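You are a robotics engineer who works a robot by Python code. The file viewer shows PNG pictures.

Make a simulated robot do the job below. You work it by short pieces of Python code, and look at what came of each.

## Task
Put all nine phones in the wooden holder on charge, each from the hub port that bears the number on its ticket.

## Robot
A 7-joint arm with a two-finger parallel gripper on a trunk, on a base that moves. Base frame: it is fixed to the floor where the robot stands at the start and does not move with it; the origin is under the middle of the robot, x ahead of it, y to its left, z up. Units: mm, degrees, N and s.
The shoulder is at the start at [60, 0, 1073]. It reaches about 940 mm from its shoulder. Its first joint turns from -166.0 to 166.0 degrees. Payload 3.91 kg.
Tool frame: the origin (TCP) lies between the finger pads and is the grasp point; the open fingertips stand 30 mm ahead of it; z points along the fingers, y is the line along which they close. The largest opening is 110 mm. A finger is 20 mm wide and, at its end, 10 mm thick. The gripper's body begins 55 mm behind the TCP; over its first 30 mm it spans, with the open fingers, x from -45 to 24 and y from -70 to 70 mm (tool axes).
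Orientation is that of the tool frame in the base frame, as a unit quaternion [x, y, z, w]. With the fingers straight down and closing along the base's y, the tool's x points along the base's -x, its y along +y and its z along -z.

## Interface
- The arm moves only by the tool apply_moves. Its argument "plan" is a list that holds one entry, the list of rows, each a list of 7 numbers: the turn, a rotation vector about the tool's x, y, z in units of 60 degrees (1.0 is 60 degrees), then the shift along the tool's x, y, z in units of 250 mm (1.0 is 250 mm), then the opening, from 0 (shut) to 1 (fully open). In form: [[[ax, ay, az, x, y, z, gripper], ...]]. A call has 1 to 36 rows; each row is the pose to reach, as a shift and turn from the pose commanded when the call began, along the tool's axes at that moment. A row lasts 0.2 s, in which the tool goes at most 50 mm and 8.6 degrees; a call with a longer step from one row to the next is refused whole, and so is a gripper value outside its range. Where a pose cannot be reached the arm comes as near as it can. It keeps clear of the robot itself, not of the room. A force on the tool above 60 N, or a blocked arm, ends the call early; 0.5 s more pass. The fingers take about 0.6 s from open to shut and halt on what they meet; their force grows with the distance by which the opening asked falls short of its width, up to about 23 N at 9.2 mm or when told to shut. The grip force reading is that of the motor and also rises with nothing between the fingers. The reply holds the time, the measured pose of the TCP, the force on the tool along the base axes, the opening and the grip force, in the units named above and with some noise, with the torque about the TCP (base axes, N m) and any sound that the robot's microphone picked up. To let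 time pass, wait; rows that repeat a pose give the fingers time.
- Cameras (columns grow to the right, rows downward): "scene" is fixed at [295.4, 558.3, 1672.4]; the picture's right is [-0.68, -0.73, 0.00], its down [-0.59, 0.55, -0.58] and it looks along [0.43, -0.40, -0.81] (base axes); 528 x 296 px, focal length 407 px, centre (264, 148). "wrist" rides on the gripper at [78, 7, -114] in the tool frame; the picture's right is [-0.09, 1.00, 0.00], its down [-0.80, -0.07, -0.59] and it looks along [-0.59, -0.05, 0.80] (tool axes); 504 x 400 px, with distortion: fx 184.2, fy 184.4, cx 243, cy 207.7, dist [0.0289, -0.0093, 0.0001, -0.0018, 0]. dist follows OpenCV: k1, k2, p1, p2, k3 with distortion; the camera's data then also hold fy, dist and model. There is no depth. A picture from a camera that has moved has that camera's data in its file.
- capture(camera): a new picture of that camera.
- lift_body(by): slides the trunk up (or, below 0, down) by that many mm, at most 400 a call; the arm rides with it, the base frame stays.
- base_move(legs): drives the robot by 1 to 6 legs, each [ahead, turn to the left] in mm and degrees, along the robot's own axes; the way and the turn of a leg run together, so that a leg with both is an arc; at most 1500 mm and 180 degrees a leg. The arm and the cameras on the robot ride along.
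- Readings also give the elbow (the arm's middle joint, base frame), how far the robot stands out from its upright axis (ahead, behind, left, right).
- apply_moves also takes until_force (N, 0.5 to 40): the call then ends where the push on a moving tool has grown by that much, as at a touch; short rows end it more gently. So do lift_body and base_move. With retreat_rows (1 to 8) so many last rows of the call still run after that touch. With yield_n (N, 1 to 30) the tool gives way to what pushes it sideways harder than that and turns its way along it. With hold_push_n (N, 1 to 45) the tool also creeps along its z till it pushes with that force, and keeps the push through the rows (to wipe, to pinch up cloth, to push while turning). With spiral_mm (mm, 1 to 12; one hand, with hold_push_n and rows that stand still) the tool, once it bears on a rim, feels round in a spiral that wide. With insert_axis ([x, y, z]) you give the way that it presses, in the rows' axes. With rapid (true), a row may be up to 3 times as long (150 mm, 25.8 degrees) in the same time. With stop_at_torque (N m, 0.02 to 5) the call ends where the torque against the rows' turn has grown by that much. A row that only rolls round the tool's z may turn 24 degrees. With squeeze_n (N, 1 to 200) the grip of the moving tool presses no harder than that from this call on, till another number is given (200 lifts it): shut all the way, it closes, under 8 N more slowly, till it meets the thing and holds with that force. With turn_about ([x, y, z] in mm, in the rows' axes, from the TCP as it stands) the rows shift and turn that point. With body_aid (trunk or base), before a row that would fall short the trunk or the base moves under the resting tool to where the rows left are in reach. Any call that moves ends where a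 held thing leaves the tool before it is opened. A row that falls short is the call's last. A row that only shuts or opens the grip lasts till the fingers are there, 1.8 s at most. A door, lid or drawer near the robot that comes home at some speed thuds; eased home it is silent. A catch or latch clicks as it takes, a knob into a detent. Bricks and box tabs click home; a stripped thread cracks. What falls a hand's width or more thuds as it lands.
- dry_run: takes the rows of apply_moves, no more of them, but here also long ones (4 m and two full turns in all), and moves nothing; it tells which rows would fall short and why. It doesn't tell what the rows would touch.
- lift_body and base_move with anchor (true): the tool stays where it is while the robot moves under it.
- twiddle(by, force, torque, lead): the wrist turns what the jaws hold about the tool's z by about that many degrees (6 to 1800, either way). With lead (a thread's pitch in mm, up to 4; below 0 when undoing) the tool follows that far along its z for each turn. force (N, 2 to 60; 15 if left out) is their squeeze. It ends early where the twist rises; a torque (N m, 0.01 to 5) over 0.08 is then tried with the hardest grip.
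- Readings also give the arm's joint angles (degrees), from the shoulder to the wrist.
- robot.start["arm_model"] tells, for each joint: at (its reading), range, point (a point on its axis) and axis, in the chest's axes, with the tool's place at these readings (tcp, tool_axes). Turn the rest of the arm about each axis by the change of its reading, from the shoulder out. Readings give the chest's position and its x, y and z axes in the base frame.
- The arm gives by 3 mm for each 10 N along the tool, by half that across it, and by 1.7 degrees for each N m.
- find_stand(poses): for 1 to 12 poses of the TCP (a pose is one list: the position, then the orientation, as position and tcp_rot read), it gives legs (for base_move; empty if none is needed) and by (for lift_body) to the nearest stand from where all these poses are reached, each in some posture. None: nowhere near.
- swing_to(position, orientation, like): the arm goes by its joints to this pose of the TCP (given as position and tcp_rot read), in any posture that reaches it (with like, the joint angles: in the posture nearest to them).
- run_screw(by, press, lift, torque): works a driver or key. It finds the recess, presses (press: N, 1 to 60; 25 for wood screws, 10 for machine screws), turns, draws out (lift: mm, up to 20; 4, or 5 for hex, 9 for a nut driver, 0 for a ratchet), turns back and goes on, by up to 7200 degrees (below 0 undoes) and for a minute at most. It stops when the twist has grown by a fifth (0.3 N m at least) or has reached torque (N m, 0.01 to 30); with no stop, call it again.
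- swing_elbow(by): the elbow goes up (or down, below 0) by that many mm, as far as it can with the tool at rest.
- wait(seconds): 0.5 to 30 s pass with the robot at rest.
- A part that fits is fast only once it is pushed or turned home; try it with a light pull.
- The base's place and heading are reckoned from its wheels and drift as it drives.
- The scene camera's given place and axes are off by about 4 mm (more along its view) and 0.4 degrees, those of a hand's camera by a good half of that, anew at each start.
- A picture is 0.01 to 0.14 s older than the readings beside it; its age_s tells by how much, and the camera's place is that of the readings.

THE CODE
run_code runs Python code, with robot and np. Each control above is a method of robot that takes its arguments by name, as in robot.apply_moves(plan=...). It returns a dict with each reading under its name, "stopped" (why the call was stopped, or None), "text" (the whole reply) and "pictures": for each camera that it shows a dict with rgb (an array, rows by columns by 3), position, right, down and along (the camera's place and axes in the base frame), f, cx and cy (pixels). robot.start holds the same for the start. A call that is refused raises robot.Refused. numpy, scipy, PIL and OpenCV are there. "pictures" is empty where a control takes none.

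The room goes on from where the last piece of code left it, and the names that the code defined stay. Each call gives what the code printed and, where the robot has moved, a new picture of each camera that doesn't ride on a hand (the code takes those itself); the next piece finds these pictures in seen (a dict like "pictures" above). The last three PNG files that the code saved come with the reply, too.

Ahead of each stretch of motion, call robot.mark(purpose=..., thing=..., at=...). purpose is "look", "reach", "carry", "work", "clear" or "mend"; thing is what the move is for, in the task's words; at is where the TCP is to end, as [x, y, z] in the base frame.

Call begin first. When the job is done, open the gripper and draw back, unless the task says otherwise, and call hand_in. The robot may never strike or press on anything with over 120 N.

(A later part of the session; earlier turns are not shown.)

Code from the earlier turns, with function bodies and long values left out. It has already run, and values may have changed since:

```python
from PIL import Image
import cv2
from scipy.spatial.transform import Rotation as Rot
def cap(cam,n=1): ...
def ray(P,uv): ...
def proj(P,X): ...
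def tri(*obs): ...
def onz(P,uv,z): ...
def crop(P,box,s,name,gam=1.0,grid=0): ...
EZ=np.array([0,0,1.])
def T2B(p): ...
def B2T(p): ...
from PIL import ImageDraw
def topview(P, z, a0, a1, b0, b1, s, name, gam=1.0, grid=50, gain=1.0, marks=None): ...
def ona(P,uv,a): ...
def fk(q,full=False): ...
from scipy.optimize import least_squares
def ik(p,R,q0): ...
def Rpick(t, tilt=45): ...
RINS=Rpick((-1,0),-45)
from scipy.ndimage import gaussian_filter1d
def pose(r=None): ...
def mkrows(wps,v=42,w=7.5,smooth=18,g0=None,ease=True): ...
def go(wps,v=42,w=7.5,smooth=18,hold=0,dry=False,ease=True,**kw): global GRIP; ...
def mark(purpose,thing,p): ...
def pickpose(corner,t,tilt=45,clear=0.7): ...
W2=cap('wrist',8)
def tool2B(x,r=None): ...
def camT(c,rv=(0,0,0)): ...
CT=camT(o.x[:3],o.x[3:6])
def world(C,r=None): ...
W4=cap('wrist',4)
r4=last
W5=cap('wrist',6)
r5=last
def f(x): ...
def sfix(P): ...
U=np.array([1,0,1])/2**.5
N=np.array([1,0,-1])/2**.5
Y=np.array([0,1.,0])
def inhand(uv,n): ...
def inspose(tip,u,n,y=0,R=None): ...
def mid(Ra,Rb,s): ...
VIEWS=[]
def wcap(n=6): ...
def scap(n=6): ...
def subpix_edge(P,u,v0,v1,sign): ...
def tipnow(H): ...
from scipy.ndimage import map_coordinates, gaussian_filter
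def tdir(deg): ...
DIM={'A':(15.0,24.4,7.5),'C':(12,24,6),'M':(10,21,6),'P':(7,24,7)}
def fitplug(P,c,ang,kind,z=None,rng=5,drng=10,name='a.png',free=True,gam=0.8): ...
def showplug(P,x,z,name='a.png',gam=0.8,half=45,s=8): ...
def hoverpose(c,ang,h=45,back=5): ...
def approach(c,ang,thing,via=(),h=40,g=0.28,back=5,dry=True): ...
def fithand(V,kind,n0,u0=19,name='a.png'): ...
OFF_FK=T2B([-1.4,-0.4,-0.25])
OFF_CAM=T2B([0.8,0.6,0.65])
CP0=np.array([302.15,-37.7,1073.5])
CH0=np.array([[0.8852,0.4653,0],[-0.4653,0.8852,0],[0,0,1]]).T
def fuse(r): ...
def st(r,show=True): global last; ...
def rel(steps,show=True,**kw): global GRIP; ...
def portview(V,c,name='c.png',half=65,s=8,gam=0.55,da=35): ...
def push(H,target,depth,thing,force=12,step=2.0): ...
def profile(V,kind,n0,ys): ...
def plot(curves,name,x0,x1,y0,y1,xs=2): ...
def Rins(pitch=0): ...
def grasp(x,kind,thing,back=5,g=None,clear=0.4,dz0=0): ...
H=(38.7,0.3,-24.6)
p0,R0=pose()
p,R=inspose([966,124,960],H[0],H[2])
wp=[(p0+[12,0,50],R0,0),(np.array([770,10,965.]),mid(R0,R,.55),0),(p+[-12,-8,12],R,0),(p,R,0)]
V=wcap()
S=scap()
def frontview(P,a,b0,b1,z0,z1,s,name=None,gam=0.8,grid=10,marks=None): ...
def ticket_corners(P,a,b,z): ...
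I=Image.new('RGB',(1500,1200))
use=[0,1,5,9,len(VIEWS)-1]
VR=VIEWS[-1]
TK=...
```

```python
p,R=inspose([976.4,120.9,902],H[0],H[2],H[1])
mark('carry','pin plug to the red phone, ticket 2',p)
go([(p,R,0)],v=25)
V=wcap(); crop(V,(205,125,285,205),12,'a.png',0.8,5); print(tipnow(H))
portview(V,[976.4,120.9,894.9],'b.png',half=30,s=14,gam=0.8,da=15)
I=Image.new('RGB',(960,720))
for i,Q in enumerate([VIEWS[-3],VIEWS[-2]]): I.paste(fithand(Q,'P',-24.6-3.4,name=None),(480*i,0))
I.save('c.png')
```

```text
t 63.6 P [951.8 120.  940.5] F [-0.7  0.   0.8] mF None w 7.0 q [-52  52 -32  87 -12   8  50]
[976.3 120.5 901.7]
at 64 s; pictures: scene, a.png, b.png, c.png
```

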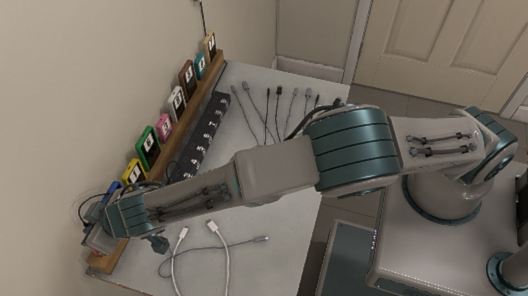

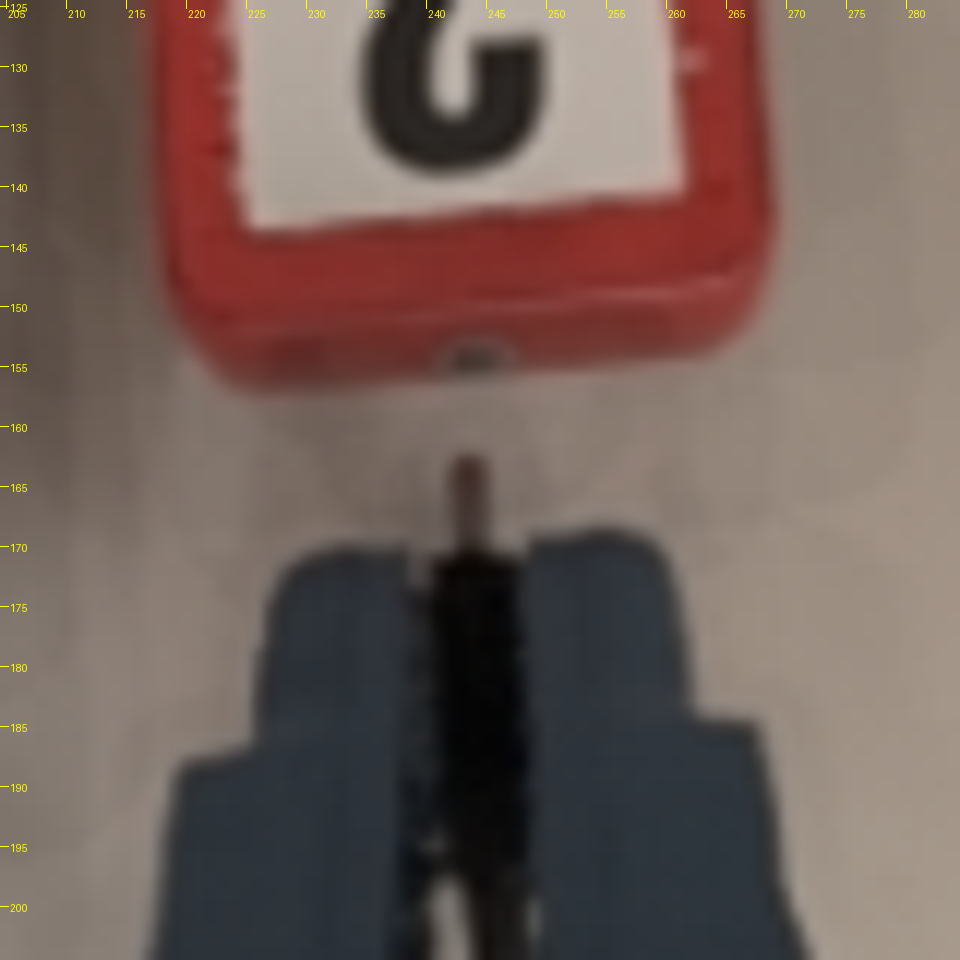

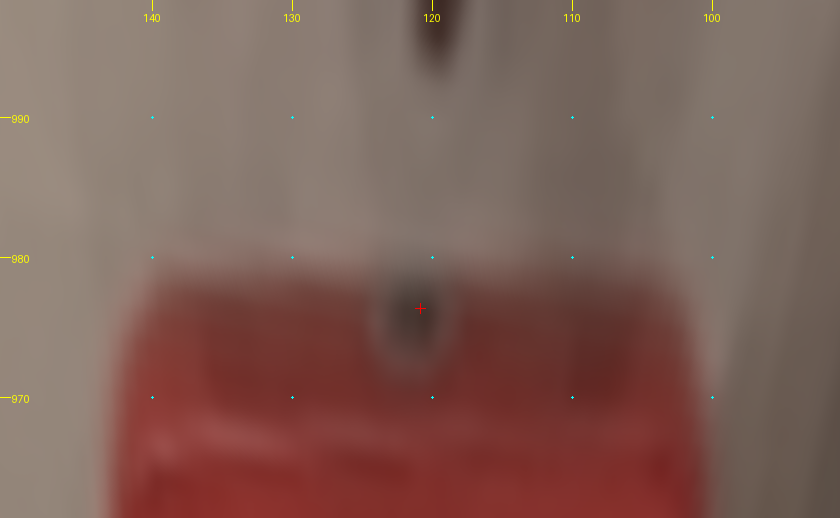

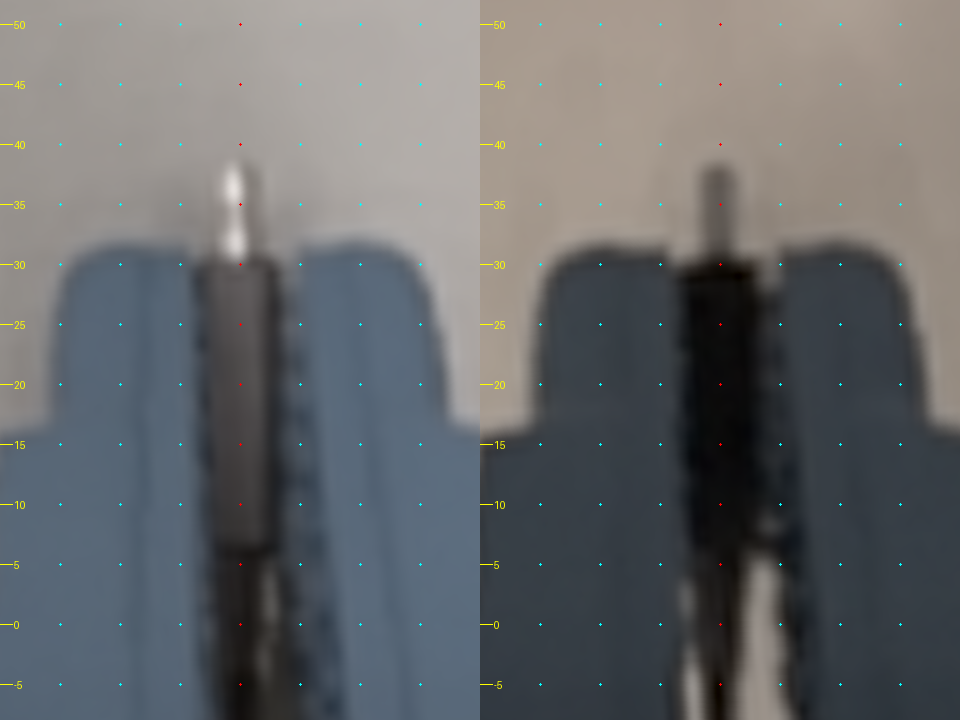

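```python
def feed(H,target,depth,thing,over=4.0,d1=3.5,pull=True):
    target=np.array(target,float); tip=tipnow(H); d=target-tip; gap=-d[2]; d[2]=0
    mark('work',thing,pose()[0]+d-[0,0,gap+depth])
    n=max(2,int(np.ceil((gap+d1)/3.0))); zs=np.linspace(0,gap+d1,n+1)[1:]
    r=rel([(d+[0,0,-z],0) for z in zs]+[(d+[0,0,-zs[-1]],0)])
    t=tipnow(H); F=B2T(r['contact_force']); dep=target[2]-t[2]; print('stage 1 tip',t,'depth %.1f'%dep)
    if dep<1.6 and F[2]>2.5: print('BLOCKED at the rim'); return False
    rest=depth-d1+over; lat=np.array([F[0],F[1],0])*0.12
    zs=np.linspace(0,rest,4)[1:]
    steps=[(lat+[-0.25*max(0,z-(depth-d1)),0,-z],0) for z in zs]; r=rel(steps+[steps[-1]]*2)
    t=tipnow(H); print('stage 2 tip',t,'depth %.1f'%(target[2]-t[2]))
    return True
ok=feed(H,[975.6,121.3,894.9],7.6,'pin plug into the red phone',over=3)
V=wcap(); crop(V,(205,125,285,205),10,'a.png',0.8,5)
```

```text
t 64.7 P [950.2 122.  934.5] F [ 0.5 -0.5  7.1] mF None w 7.0 q [-53  53 -32  87 -11   7  50]
stage 1 tip [975.1 122.6 896. ] depth -1.1
BLOCKED at the rim
at 65 s; pictures: scene, a.png
```

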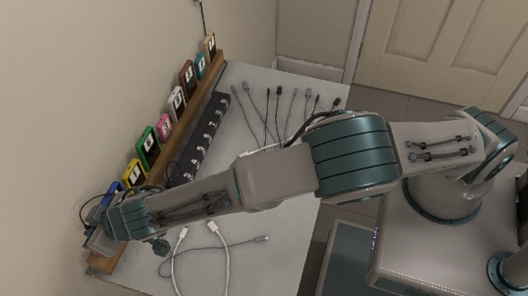

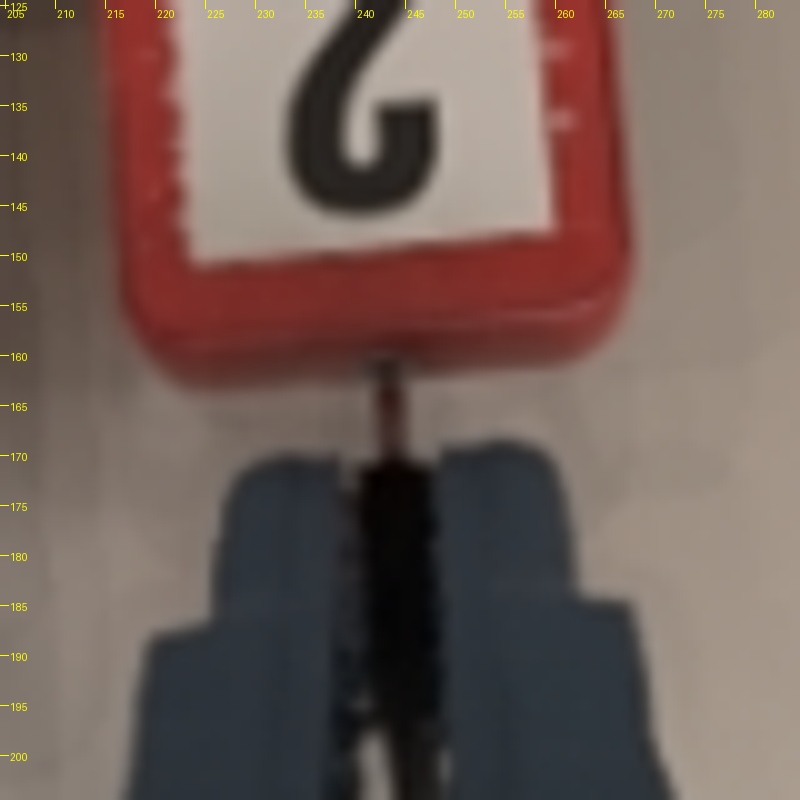

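```python
print(B2T(last['wrist_torque'])*1000, B2T(last['contact_force']), pose()[1]@U, last['time_s'])
V=wcap(20); crop(V,(228,148,260,176),30,'a.png',0.7,2)
portview(V,[976.4,120.9,894.9],'b.png',half=20,s=20,gam=0.7,da=15)
X,e=tri((VR,(237.2,103.9)),(VIEWS[-3],(244,154.3)));print(B2T(X),e)
```

```text
[   1.5 -205.9  -50. ] [ 0.5 -0.5  7.1] [ 0.  0. -1.] 64.7
[978.1 121.  893.5] [array([ 0.2, -0. ]), array([-0.2,  0. ])]
at 65 s; pictures: a.png, b.png
```

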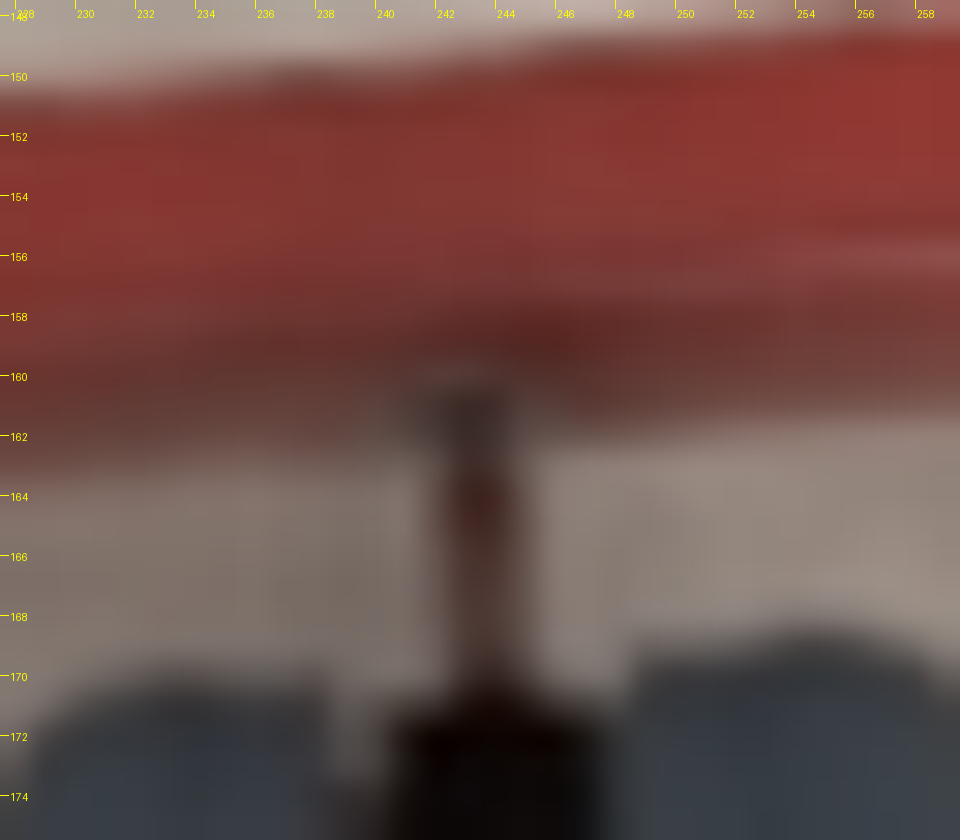

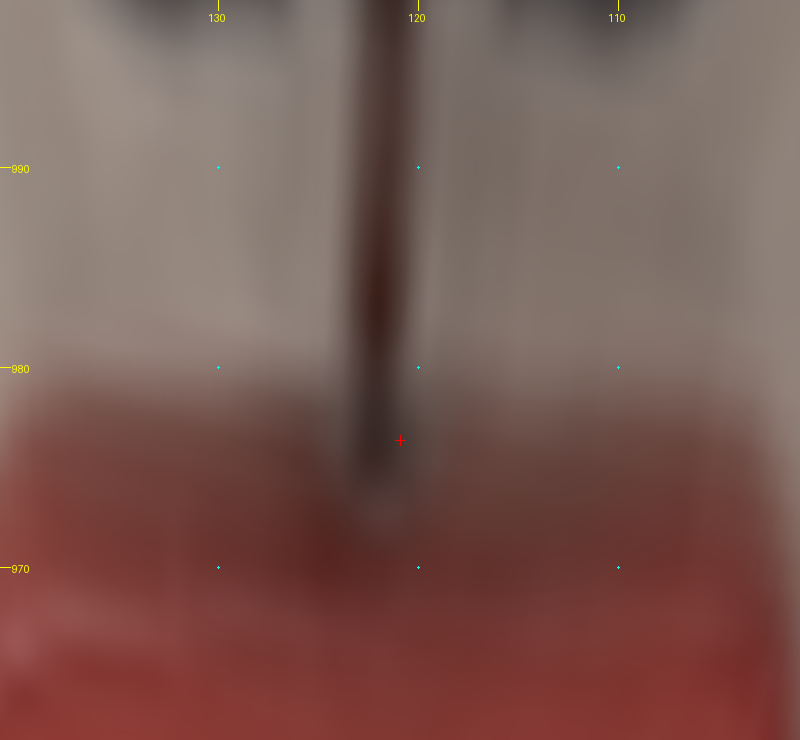

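```python
rel([((-0.8,-0.1,1),0),((-1.6,-0.2,1),0),((-2.5,-0.3,0.8),0),((-2.5,-0.3,0.5),0),((-2.5,-0.3,0.5),0)])
print(tipnow(H),B2T(last['wrist_torque'])*1000)
V=wcap(10); crop(V,(228,148,260,176),24,'a.png',0.7,2)
```

```text
t 65.8 P [949.2 121.4 934.8] F [ 1.1 -0.1  6.1] mF None w 7.0 q [-53  53 -33  87 -11   7  50]
[974.1 122.  896.3] [  -2.5 -192.3   10. ]
at 66 s; pictures: scene, a.png
```

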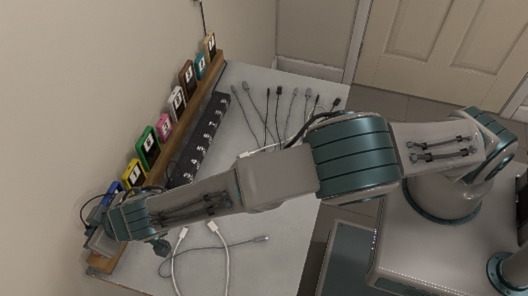

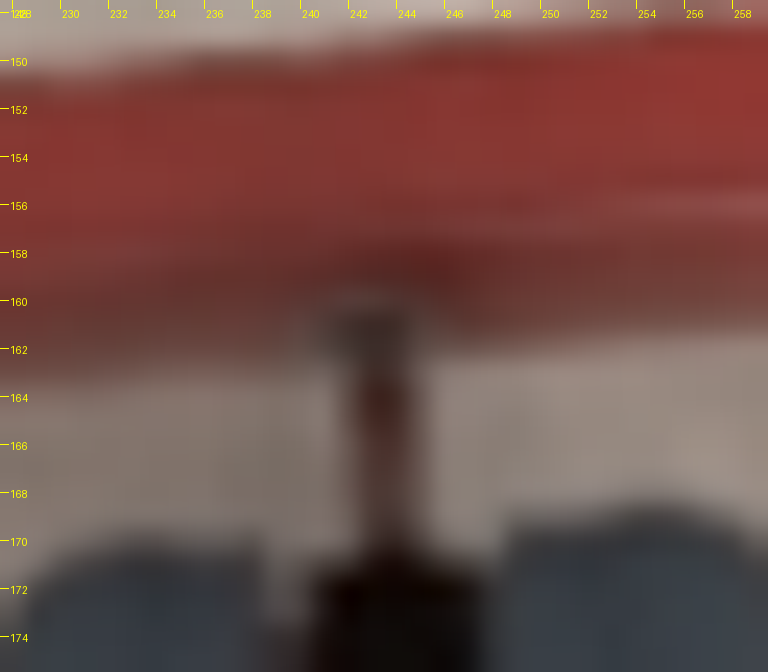

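```python
mark('mend','pin plug into the red phone',pose()[0]+[-2,0,1])
rel([((0,0,3),0),((0,0,5),0),((0,0,5),0)])
print(tipnow(H))
V=wcap(10); crop(V,(228,148,260,176),24,'a.png',0.7,2)
portview(V,[976.4,120.9,895.1],'b.png',half=20,s=20,gam=0.7,da=15)
```

```text
t 66.5 P [948.3 121.7 936.6] F [ 0.1 -0.3  0.1] mF None w 7.0 q [-52  52 -32  87 -11   8  50]
[972.8 122.2 897.8]
at 67 s; pictures: scene, a.png, b.png
```

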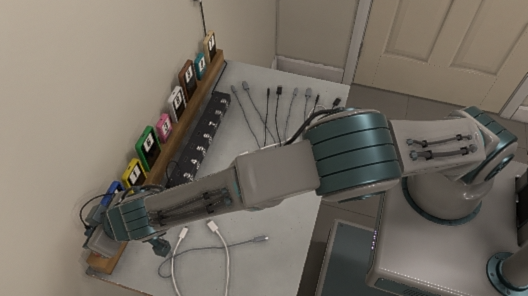

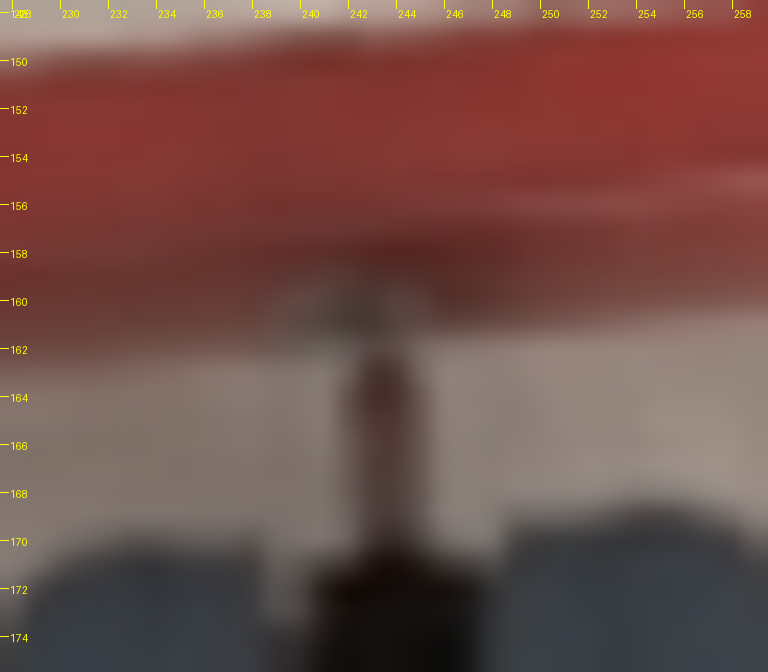

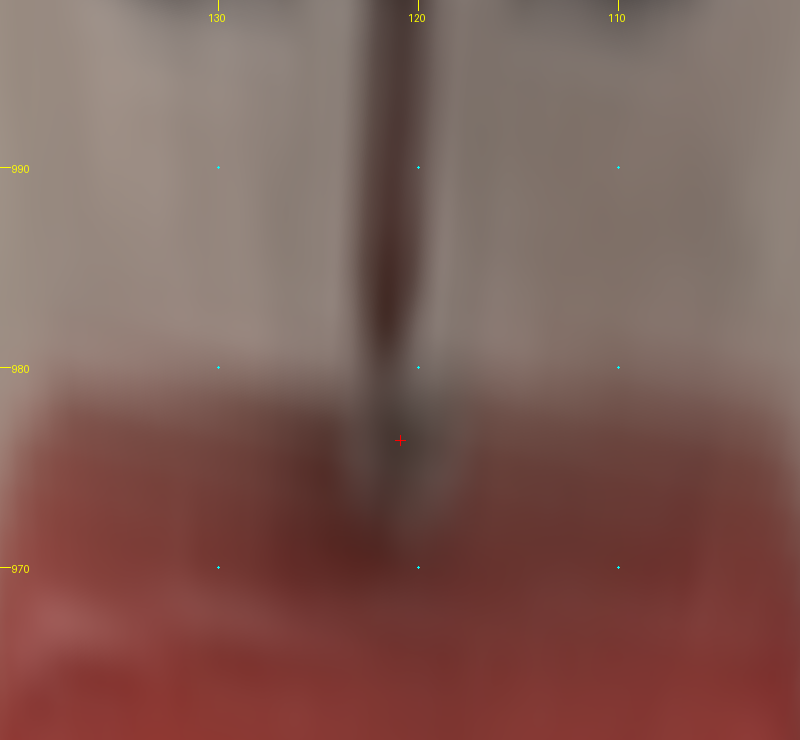

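```python
mark('work','pin plug into the red phone',pose()[0]+[0,-1.3,-10])
def spiral(H,d=(0,0,0),f=12,mm=3,pitch=0):
    ax=U*np.cos(np.radians(pitch))-N*np.sin(np.radians(pitch))
    r=rel([(d,0)]*5,hold_push_n=f,spiral_mm=mm,insert_axis=[float(x) for x in ax],turn_about=[float(x) for x in H[0]*U+H[1]*Y+H[2]*N])
    print('tip',tipnow(H),'turn',np.degrees(Rot.from_matrix(pose()[1]@RINS.T).as_rotvec())); return r
spiral(H,(0,-1.3,0))
V=wcap(10); crop(V,(205,125,285,205),10,'a.png',0.8,5)
```

```text
t 77.1 P [945.4 123.2 925.7] F [-0.6 -0.9  2.1] mF [ 0.1 -0.1  7.8] w 7.0 q [-55  54 -34  88 -10   6  51]
    ['the tool went since the first touch: [-4.0, 0.9, -8.7]', 'heard: snap', 'stopped in row 5: it sank and bears again, or is held from two sides; the commanded pose is now the measured one']
tip [970.6 123.5 887.4] turn [ 0.  -0.9 -0.1]
at 77 s; pictures: scene, a.png
```

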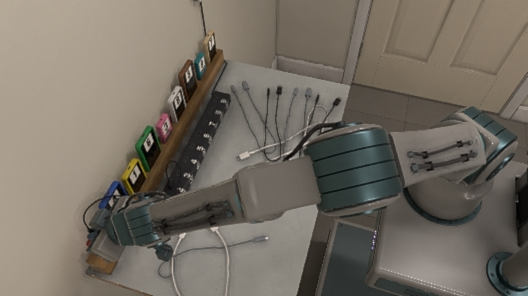

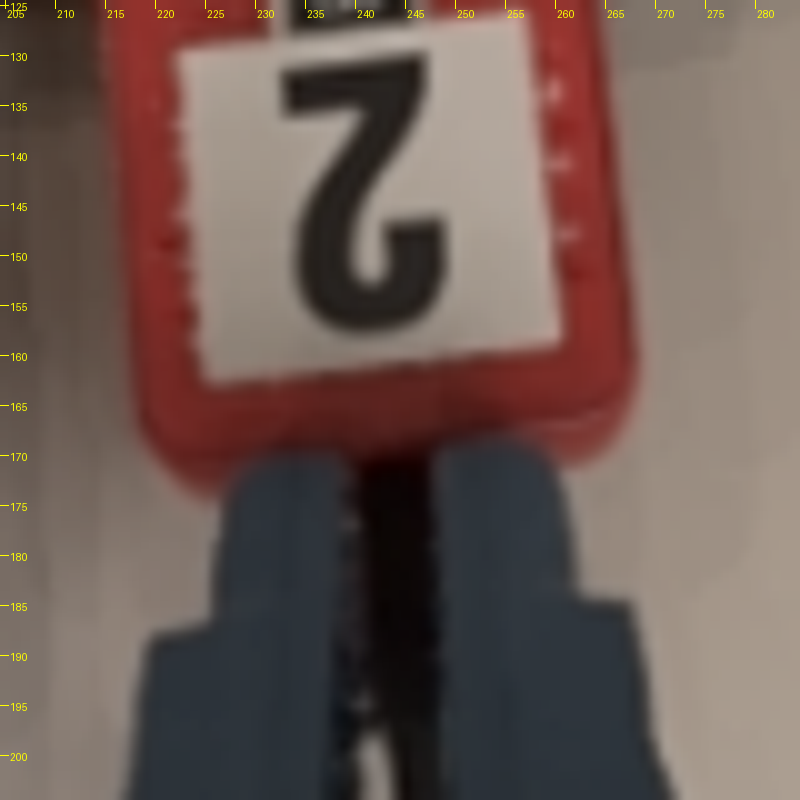

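```python
def ticketpose(P,a,b,z,size=32.55):
    cs=ticket_corners(P,a,b,z)
    def f(x):
        R=Rot.from_rotvec([x[3],0,0]); pts=np.array(x[:3])+R.apply(np.array([[0,1,1],[0,-1,1],[0,-1,-1],[0,1,-1]])*size/2)
        return (proj(P,T2B(pts))-cs).ravel()
    o=least_squares(f,[a,b,z,0]); return np.r_[o.x[:3],np.degrees(o.x[3])],np.abs(o.fun).max()
for Q in VIEWS[-7:]: print(ticketpose(Q,968,121,871.2))
mark('work','light pull on the pin plug in the red phone',pose()[0]+[0,0,1])
rel([((0,0,1.2),0),((0,0,2.2),0),((0,0,2.2),0),((0,0,2.2),0)]); print(tipnow(H))
V=wcap(10); crop(V,(205,125,285,205),10,'a.png',0.8,5);print(ticketpose(V,968,121,871.2))
```

```text
(array([969.4, 120.7, 870.1,  -0. ]), np.float64(0.021788909712483928))
(array([968.9, 121.4, 870.3,  -0. ]), np.float64(0.09992357799653462))
(array([968.5, 121.6, 870.5,  -0. ]), np.float64(0.06496428502235574))
(array([968.5, 121.6, 870.5,  -0. ]), np.float64(0.0657979732557834))
(array([968.6, 121. , 870.3,  -0. ]), np.float64(0.1670794943938887))
(array([968.8, 120.4, 870.6,  -0. ]), np.float64(0.028551989218641438))
(array([969.2, 122.3, 870.7,  -0. ]), np.float64(0.14292545549869828))
t 78.1 P [946.1 123.6 928.1] F [ 0.9 -0.7 -1.4] mF [ 0.   0.1 -1.2] w 7.0 q [-54  54 -34  88 -10   6  50]
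[971.3 123.9 889.7]
(array([968.9, 122.7, 873.4,  -0. ]), np.float64(0.16542448537319387))
at 78 s; pictures: scene, a.png
```

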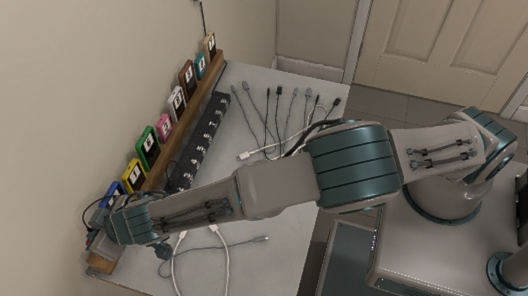

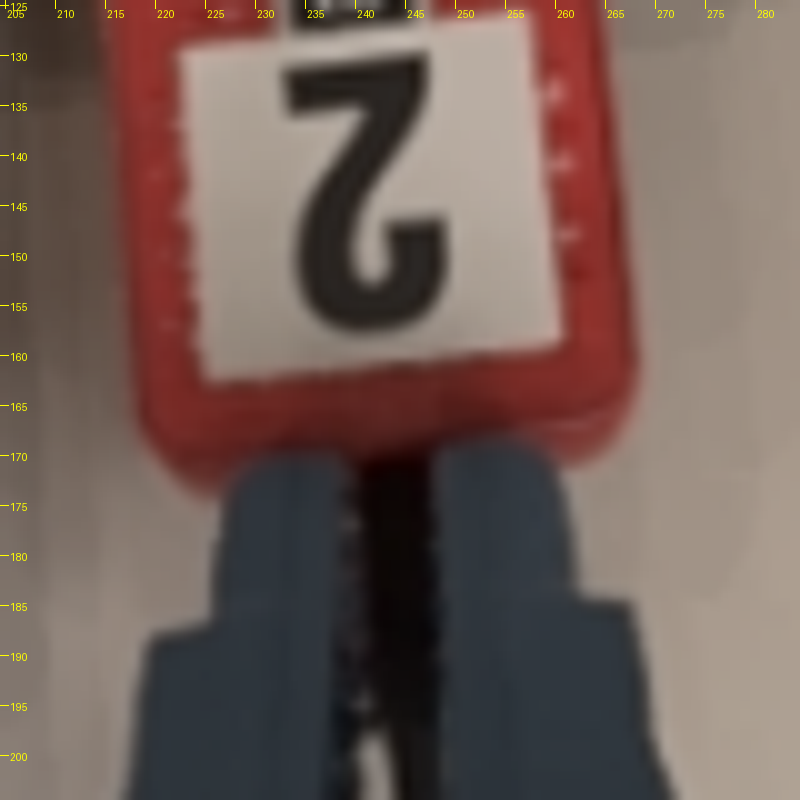

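```python
mark('work','red phone back down in its slot',pose()[0]+[0,0,-3])
rel([((0.5,-0.8,-2),0),((1,-1.5,-3.5),0),((1,-1.5,-3.5),0)]); print(tipnow(H))
V=wcap(16)
I=Image.new('RGB',(1500,1080))
for i,Q in enumerate([VIEWS[-10],VIEWS[-8],VIEWS[-4],VIEWS[-3],VIEWS[-1]]): I.paste(crop(dict(Q,rgb=Q['rgb']*2),(234,155,254,225),15,None,0.6,5),(300*i,0))
I.save('a.png')
```

```text
t 78.8 P [947.1 122.1 925.2] F [-0.6 -1.4  3.6] mF None w 7.0 q [-54  54 -34  88 -10   6  51]
[972.3 122.4 886.9]
at 79 s; pictures: scene, a.png
```

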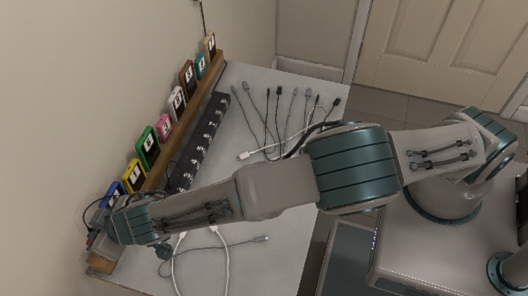

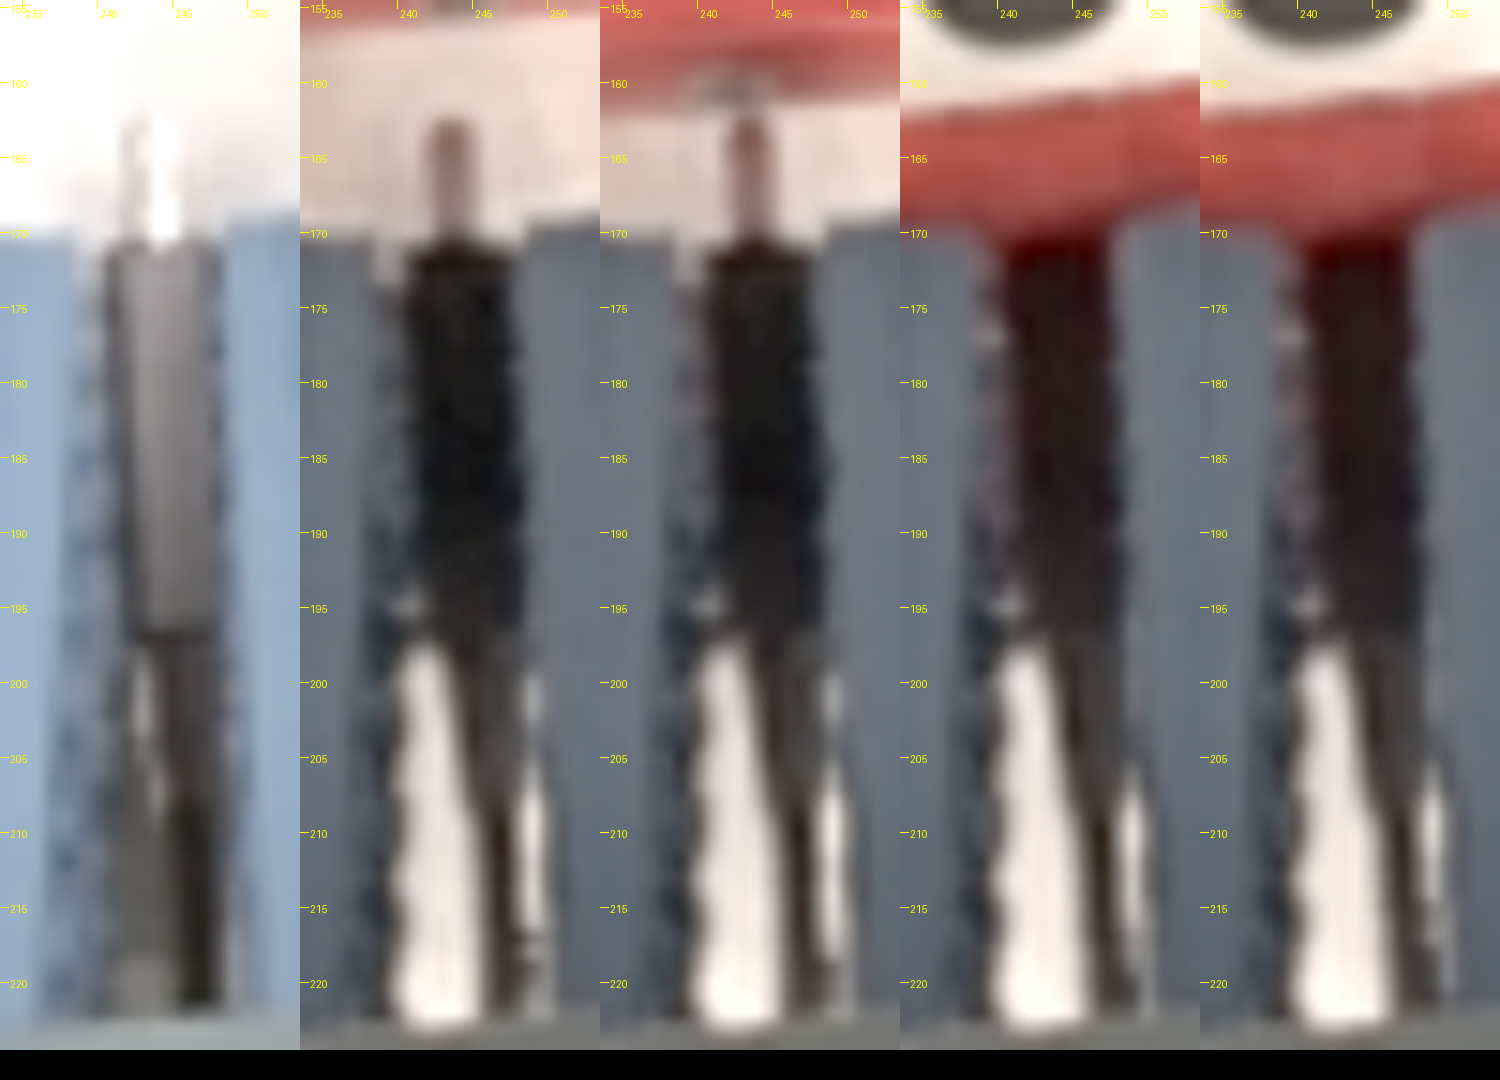

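```python
def ticket_edges(P,c,size=32.55,it=2):
    g=P['rgb'].min(2); c=np.array(c,float); pts=[]
    for name,e,n in [('L',EZ,np.array([0,1.,0])),('R',EZ,np.array([0,-1.,0])),('T',np.array([0,1.,0]),EZ),('B',np.array([0,1.,0]),-EZ)]:
        for k in np.linspace(-13.5,13.5,19):
            s=np.arange(-3.5,3.51,.1); X=c+e*k+n*size/2+s[:,None]*n; uv=proj(P,T2B(X))
            pr=map_coordinates(g,[uv[:,1],uv[:,0]],order=3); d=-np.gradient(pr); i=np.argmax(d)
            if i<8 or i>len(s)-9 or d[i]<3: continue
            w=np.clip(d[i-8:i+9]-0.3*d[i],0,None); pts.append((name,uv[i-8:i+9].T@w/w.sum()))
    return pts
def ticketpnp(P,c,size=32.55,lean=3.0,verbose=True):
    x=np.r_[c,0,0,0]
    for it in range(2):
        pts=ticket_edges(P,x[:3],size); rays=np.array([B2T(ray(P,uv)) for n,uv in pts]); o_=B2T(P['position'])
        def f(x):
            R=Rot.from_rotvec(np.radians(x[3:])).as_matrix(); t=((x[:3]-o_)@R[:,0])/(rays@R[:,0]); L=(o_+rays*t[:,None]-x[:3])@R
            r=[{'L':l[1],'R':-l[1],'T':l[2],'B':-l[2]}[n]-size/2 for (n,_),l in zip(pts,L)]
            return np.r_[np.array(r)/0.15,x[3]/3,x[4]/lean,x[5]/lean]
        o=least_squares(f,x,loss='soft_l1'); x=o.x
    if verbose: print('ticket',x,'n',len(pts),'rms %.2f'%(np.median(np.abs(o.fun[:-3]))*.15))
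    return x
for Q in [VIEWS[0],VIEWS[1],VIEWS[5]]+VIEWS[-9:]: ticketpnp(Q,[968,121.3,871],lean=0.01); 
print()
for Q in VIEWS[-9:]: ticketpnp(Q,[968,121.3,871]); 
```

```text
ticket [968.1 121.5 871.3  -0.1   0.    0. ] n 76 rms 0.10
ticket [968.4 121.6 870.8   0.   -0.    0. ] n 76 rms 0.10
ticket [966.9 120.3 871.7  -0.3  -0.    0. ] n 76 rms 0.12
ticket [969.9 120.7 869.6   0.3  -0.   -0. ] n 76 rms 0.10
ticket [969.6 121.3 869.7  -0.1  -0.   -0. ] n 76 rms 0.11
ticket [968.9 121.6 870.4   0.   -0.   -0. ] n 76 rms 0.10
ticket [968.9 121.6 870.4   0.   -0.   -0. ] n 76 rms 0.10
ticket [969.1 121.1 870.1   0.1  -0.   -0. ] n 76 rms 0.12
ticket [969.2 120.4 870.4   0.1  -0.    0. ] n 76 rms 0.08
ticket [968.9 122.3 870.9  -1.4  -0.   -0. ] n 76 rms 0.10
ticket [969.4 122.8 873.2  -1.1  -0.   -0. ] n 76 rms 0.10
ticket [970.  121.5 870.6  -0.8  -0.   -0. ] n 76 rms 0.09

ticket [969.5 120.7 870.    0.3  -0.2   0. ] n 76 rms 0.09
ticket [968.9 121.4 870.2  -0.3  -0.8  -0.6] n 76 rms 0.10
ticket [968.5 121.6 870.6  -0.1  -0.5  -0.3] n 76 rms 0.09
ticket [968.5 121.6 870.6  -0.1  -0.5  -0.3] n 76 rms 0.09
ticket [967.9 121.1 870.8  -0.   -1.4   0.1] n 76 rms 0.09
ticket [968.8 120.4 870.6   0.1  -0.4   0.2] n 76 rms 0.09
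ticket [968.  122.3 871.4  -1.5  -1.3  -0.3] n 76 rms 0.09
ticket [968.6 122.8 873.6  -1.3  -1.1  -0.6] n 76 rms 0.09
ticket [969.5 121.5 870.9  -0.9  -0.8  -0.4] n 76 rms 0.08
at 79 s; pictures: none, as the robot has not moved
```

```python
def refuse(Wp,r):
    pf,Rf=fk(np.array(r['joint angles'])); pf=CP0+CH0@pf+OFF_FK; Rm=Rot.concatenate([Rot.from_quat(r['tcp_rot']),Rot.from_matrix(CH0@Rf)]).mean()
    pc=Wp['position']-Rm.apply([78,7,-114])+OFF_CAM
    return dict(world(CT,{'position':0.4*pf+0.3*np.array(r['position'])+0.3*pc,'tcp_rot':Rm.as_quat()}),rgb=Wp['rgb'])
W2f=refuse(W2,{'position':[573.7,212.6,852.7],'tcp_rot':[-0.241,0.892,-0.1,-0.369],'joint angles':[-7.6,45.6,6.7,114.3,3.8,64.6,8.7]})
W4f=refuse(W4,r4);W5f=refuse(W5,r5)
for i,Q in enumerate(VIEWS): print(i,B2T(Q['position']),Q['r']['grip_width'])
def speck(P,X,rad=4):
    uv=proj(P,T2B(X)); u,v=int(round(uv[0])),int(round(uv[1]))
    if not(10<u<494 and 10<v<215): return None
    g=P['rgb'].mean(2); g=gaussian_filter(g,3)-gaussian_filter(g,0.7); w=g[v-rad:v+rad+1,u-rad:u+rad+1]
    if w.max()>40 or w.max()<3: return None
    j,i=np.unravel_index(np.argmax(w),w.shape); v+=j-rad;u+=i-rad; w=np.clip(g[v-2:v+3,u-2:u+3]-0.3*g[v,u],0,None)
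    return np.array([u+(w.sum(0)@np.arange(-2,3))/w.sum(),v+(w.sum(1)@np.arange(-2,3))/w.sum()])
tv={'W2':W2f,'W4':W4f,'W5':W5f,'G1h':VIEWS[6],'G1g':VIEWS[7],'G1g2':VIEWS[8],'Ph':VIEWS[15],'Pg':VIEWS[16]}
for X in [(611,-18),(599,-57),(584,-77.5),(578,-66),(578,27),(555,-165),(572,-188)]:
    ob={k:speck(P,[*X,778]) for k,P in tv.items()}; ob={k:v for k,v in ob.items() if v is not None}
    if len(ob)>2:
        Xw,e=tri(*[(tv[k],v) for k,v in ob.items()]); print(X,B2T(Xw),dict(zip(ob,[tuple(float(z) for z in x) for x in e])))
```

```text
0 [742.8 -67.5 932.2] 15.2
1 [745.7 -58.9 884.5] 15.2
2 [745.7 -61.2 879.6] 15.2
3 [738.6 -51.4 861.1] 15.2
4 [739.4 -51.8 862.2] 15.2
5 [663.2 -42.3 921.8] 32.4
6 [681.7  43.6 984.3] 31.9
7 [675.1  50.2 946.4] 14.8
8 [677.1  52.6 947.4] 14.9
9 [742.7 -15.8 889.1] 14.9
10 [742.9 -15.5 880.1] 14.9
11 [749.2 -17.9 902.5] 14.9
12 [749.3 -17.3 893.9] 14.9
13 [749.  -17.2 892.8] 14.9
14 [749.3 -17.6 890.7] 14.9
15 [ 633.6 -136.4  984.4] 23.9
16 [ 633.4 -134.2  945.2] 7.0
17 [ 807.2  130.  1026.7] 7.0
18 [815.6 125.5 968.7] 7.0
19 [813.7 127.5 961.3] 7.0
20 [813.7 127.5 961.3] 7.0
21 [812.8 126.7 961.6] 7.0
22 [812.2 127.2 964.9] 7.0
23 [808.8 129.4 951.5] 7.0
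24 [809.5 129.5 954.1] 7.0
25 [810.4 128.1 950.8] 7.0
(611, -18) [608.3 -19.7 777.2] {'W2': (0.3, 0.3), 'W4': (-0.2, -0.1), 'W5': (-1.2, 0.2), 'G1h': (0.0, 0.2), 'G1g': (0.5, -0.5), 'G1g2': (0.2, -0.3), 'Ph': (0.0, 0.1), 'Pg': (0.7, 0.4)}
(599, -57) [596.6 -59.1 778. ] {'W2': (2.4, -2.2), 'W4': (-8.1, 1.9), 'W5': (1.4, 1.9), 'G1h': (0.2, 0.4), 'G1g': (0.5, -0.6), 'G1g2': (0.3, -0.4), 'Ph': (1.3, -0.1), 'Pg': (2.0, 0.2)}
(584, -77.5) [583.  -80.6 777.8] {'W2': (-0.2, -5.2), 'W4': (-1.0, -2.8), 'W5': (-0.5, 1.5), 'G1h': (-0.6, 1.3), 'G1g': (-0.4, 0.6), 'G1g2': (-0.8, 0.9), 'Ph': (0.9, 1.5), 'Pg': (1.6, 2.1)}
(578, -66) [575.6 -68.5 777.7] {'W2': (-3.1, -2.0), 'W4': (1.0, -3.3), 'W5': (-0.3, 2.2), 'G1h': (-0.0, 1.0), 'G1g': (0.2, -0.1), 'G1g2': (-0.1, 0.5), 'Ph': (1.1, 0.8), 'Pg': (1.8, 1.1)}
(578, 27) [574.8  26.4 777.3] {'W2': (0.2, 0.2), 'W4': (-0.5, 0.1), 'W5': (-1.1, 0.1), 'G1h': (0.0, 0.2), 'G1g': (0.5, -0.7), 'G1g2': (0.2, -0.3), 'Ph': (0.0, 0.0), 'Pg': (0.8, 0.4)}
(555, -165) [ 553.7 -164.3  777.9] {'W2': (0.7, 1.1), 'W4': (0.7, 1.4), 'W5': (-0.3, 1.4), 'G1h': (-0.4, 0.4), 'G1g': (-0.5, -0.2), 'G1g2': (-0.6, 0.1), 'Ph': (-1.2, -5.4), 'Pg': (1.5, 1.3)}
(572, -188) [ 571.8 -187.6  780.4] {'W2': (1.6, 1.3), 'W4': (1.6, 1.6), 'W5': (0.5, 1.5), 'G1h': (-0.7, 0.5), 'G1g': (-1.2, -0.8), 'G1g2': (-1.4, -0.4), 'Ph': (-3.3, -6.3), 'Pg': (3.0, 1.5)}
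at 79 s; pictures: none, as the robot has not moved
```

```python
def release(kind,thing,relieve=(0,0,0),back=(-80,0,55)):
    w=DIM[kind][0]; p0,R0=pose(); mark('clear',thing,p0+back); relieve=np.array(relieve,float)
    rel([(relieve,0),(relieve,(w+10)/110)] if np.abs(relieve).max()>0 else [(relieve,(w+10)/110)],show=False)
    p0,R0=pose(); g=(w+14)/110
    return [(p0+[-30,0,12],R0,g),(p0+back,R0,g)]
wp=release('P','black cable in the red phone',(0,0,0.8),(-100,-10,60))
go(wp,v=34)
V=wcap(); crop(V,(0,0,504,260),3,'a.png',0.8,20)
S=scap(); crop(S,(40,100,340,296),5,'b.png',0.9,20)
```

```text
t 81.0 P [846.4 109.9 982.5] F [-0.4 -0.3  0. ] mF None w 21.0 q [-71  42 -46 108  -9   3  52]
at 81 s; pictures: scene, a.png, b.png
```

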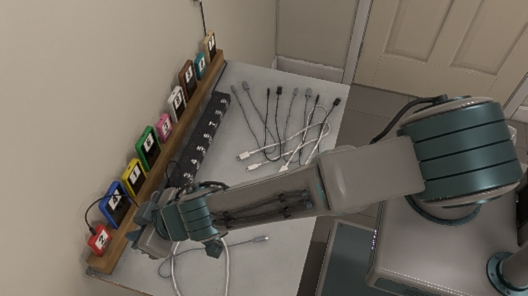

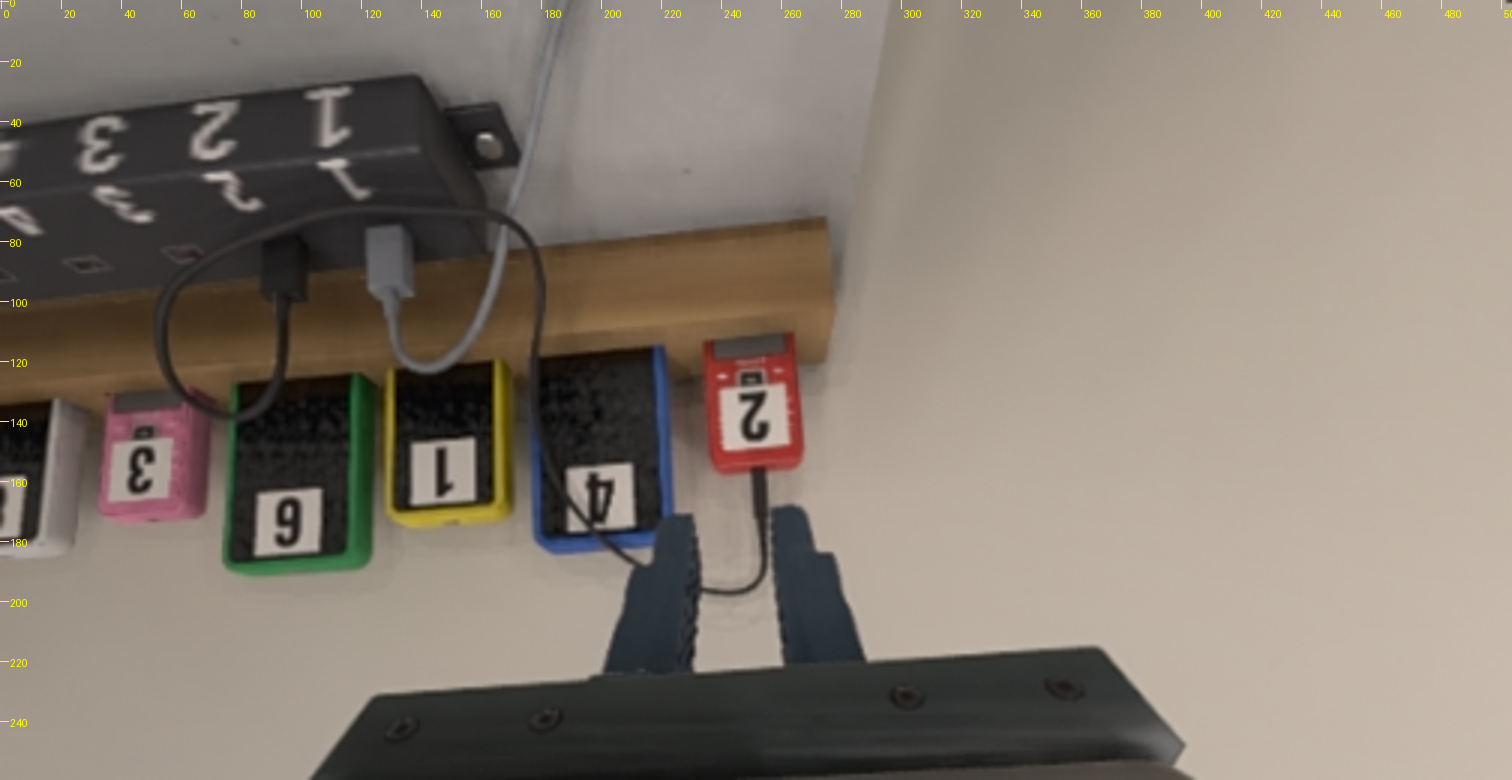

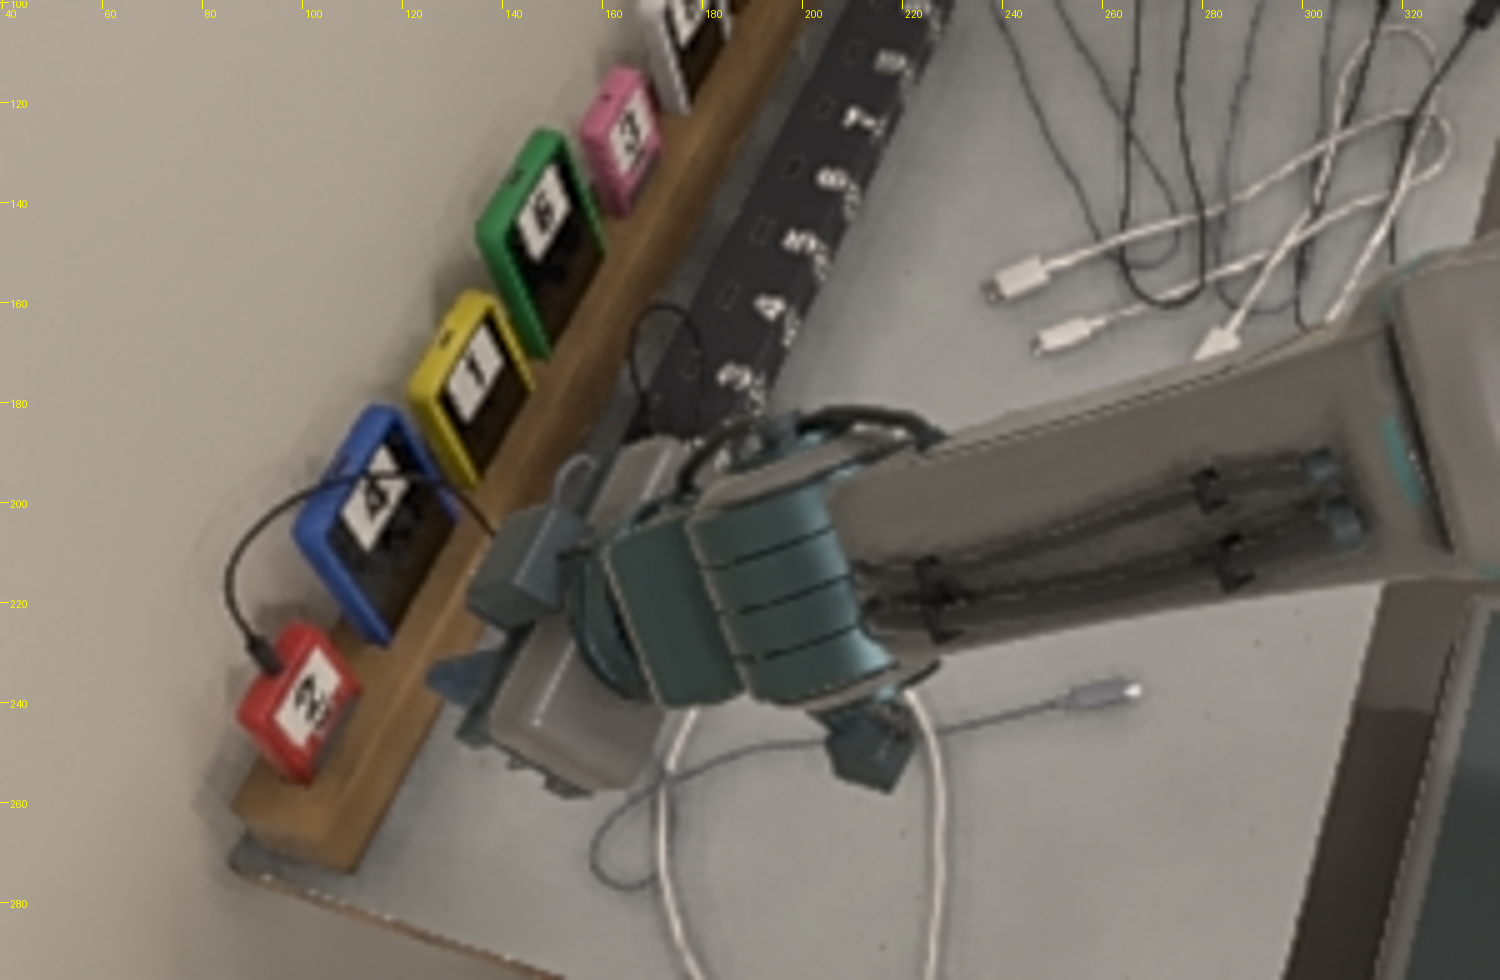

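```python
c=(777,-12);ang=-33
p0,R0=pose(); p,R=hoverpose(c,ang,40)
print(np.degrees(Rot.from_matrix(R0.T@R).as_rotvec()))
V=approach(c,ang,'USB plug of the left white cable',via=[(np.array([790,50,950.]),mid(R0,R,.55),0.28)])
x=fitplug(V,c,ang,'A',rng=7.5)
crop(V,(0,0,504,260),3,'b.png',0.9,20)
```

```text
[  -0.8   32.5 -153.6]
23 every row is in reach
t 86.1 P [761.1   1.1 850.3] F [-0.8  0.1 -0.2] mF None w 31.3 q [-63  48 -29 120 -81  23 -26]
fit a,b,ang,w,l [775.3  -8.4 -33.3  15.5  25.1] score 4.90
at 86 s; pictures: scene, a.png, b.png
```

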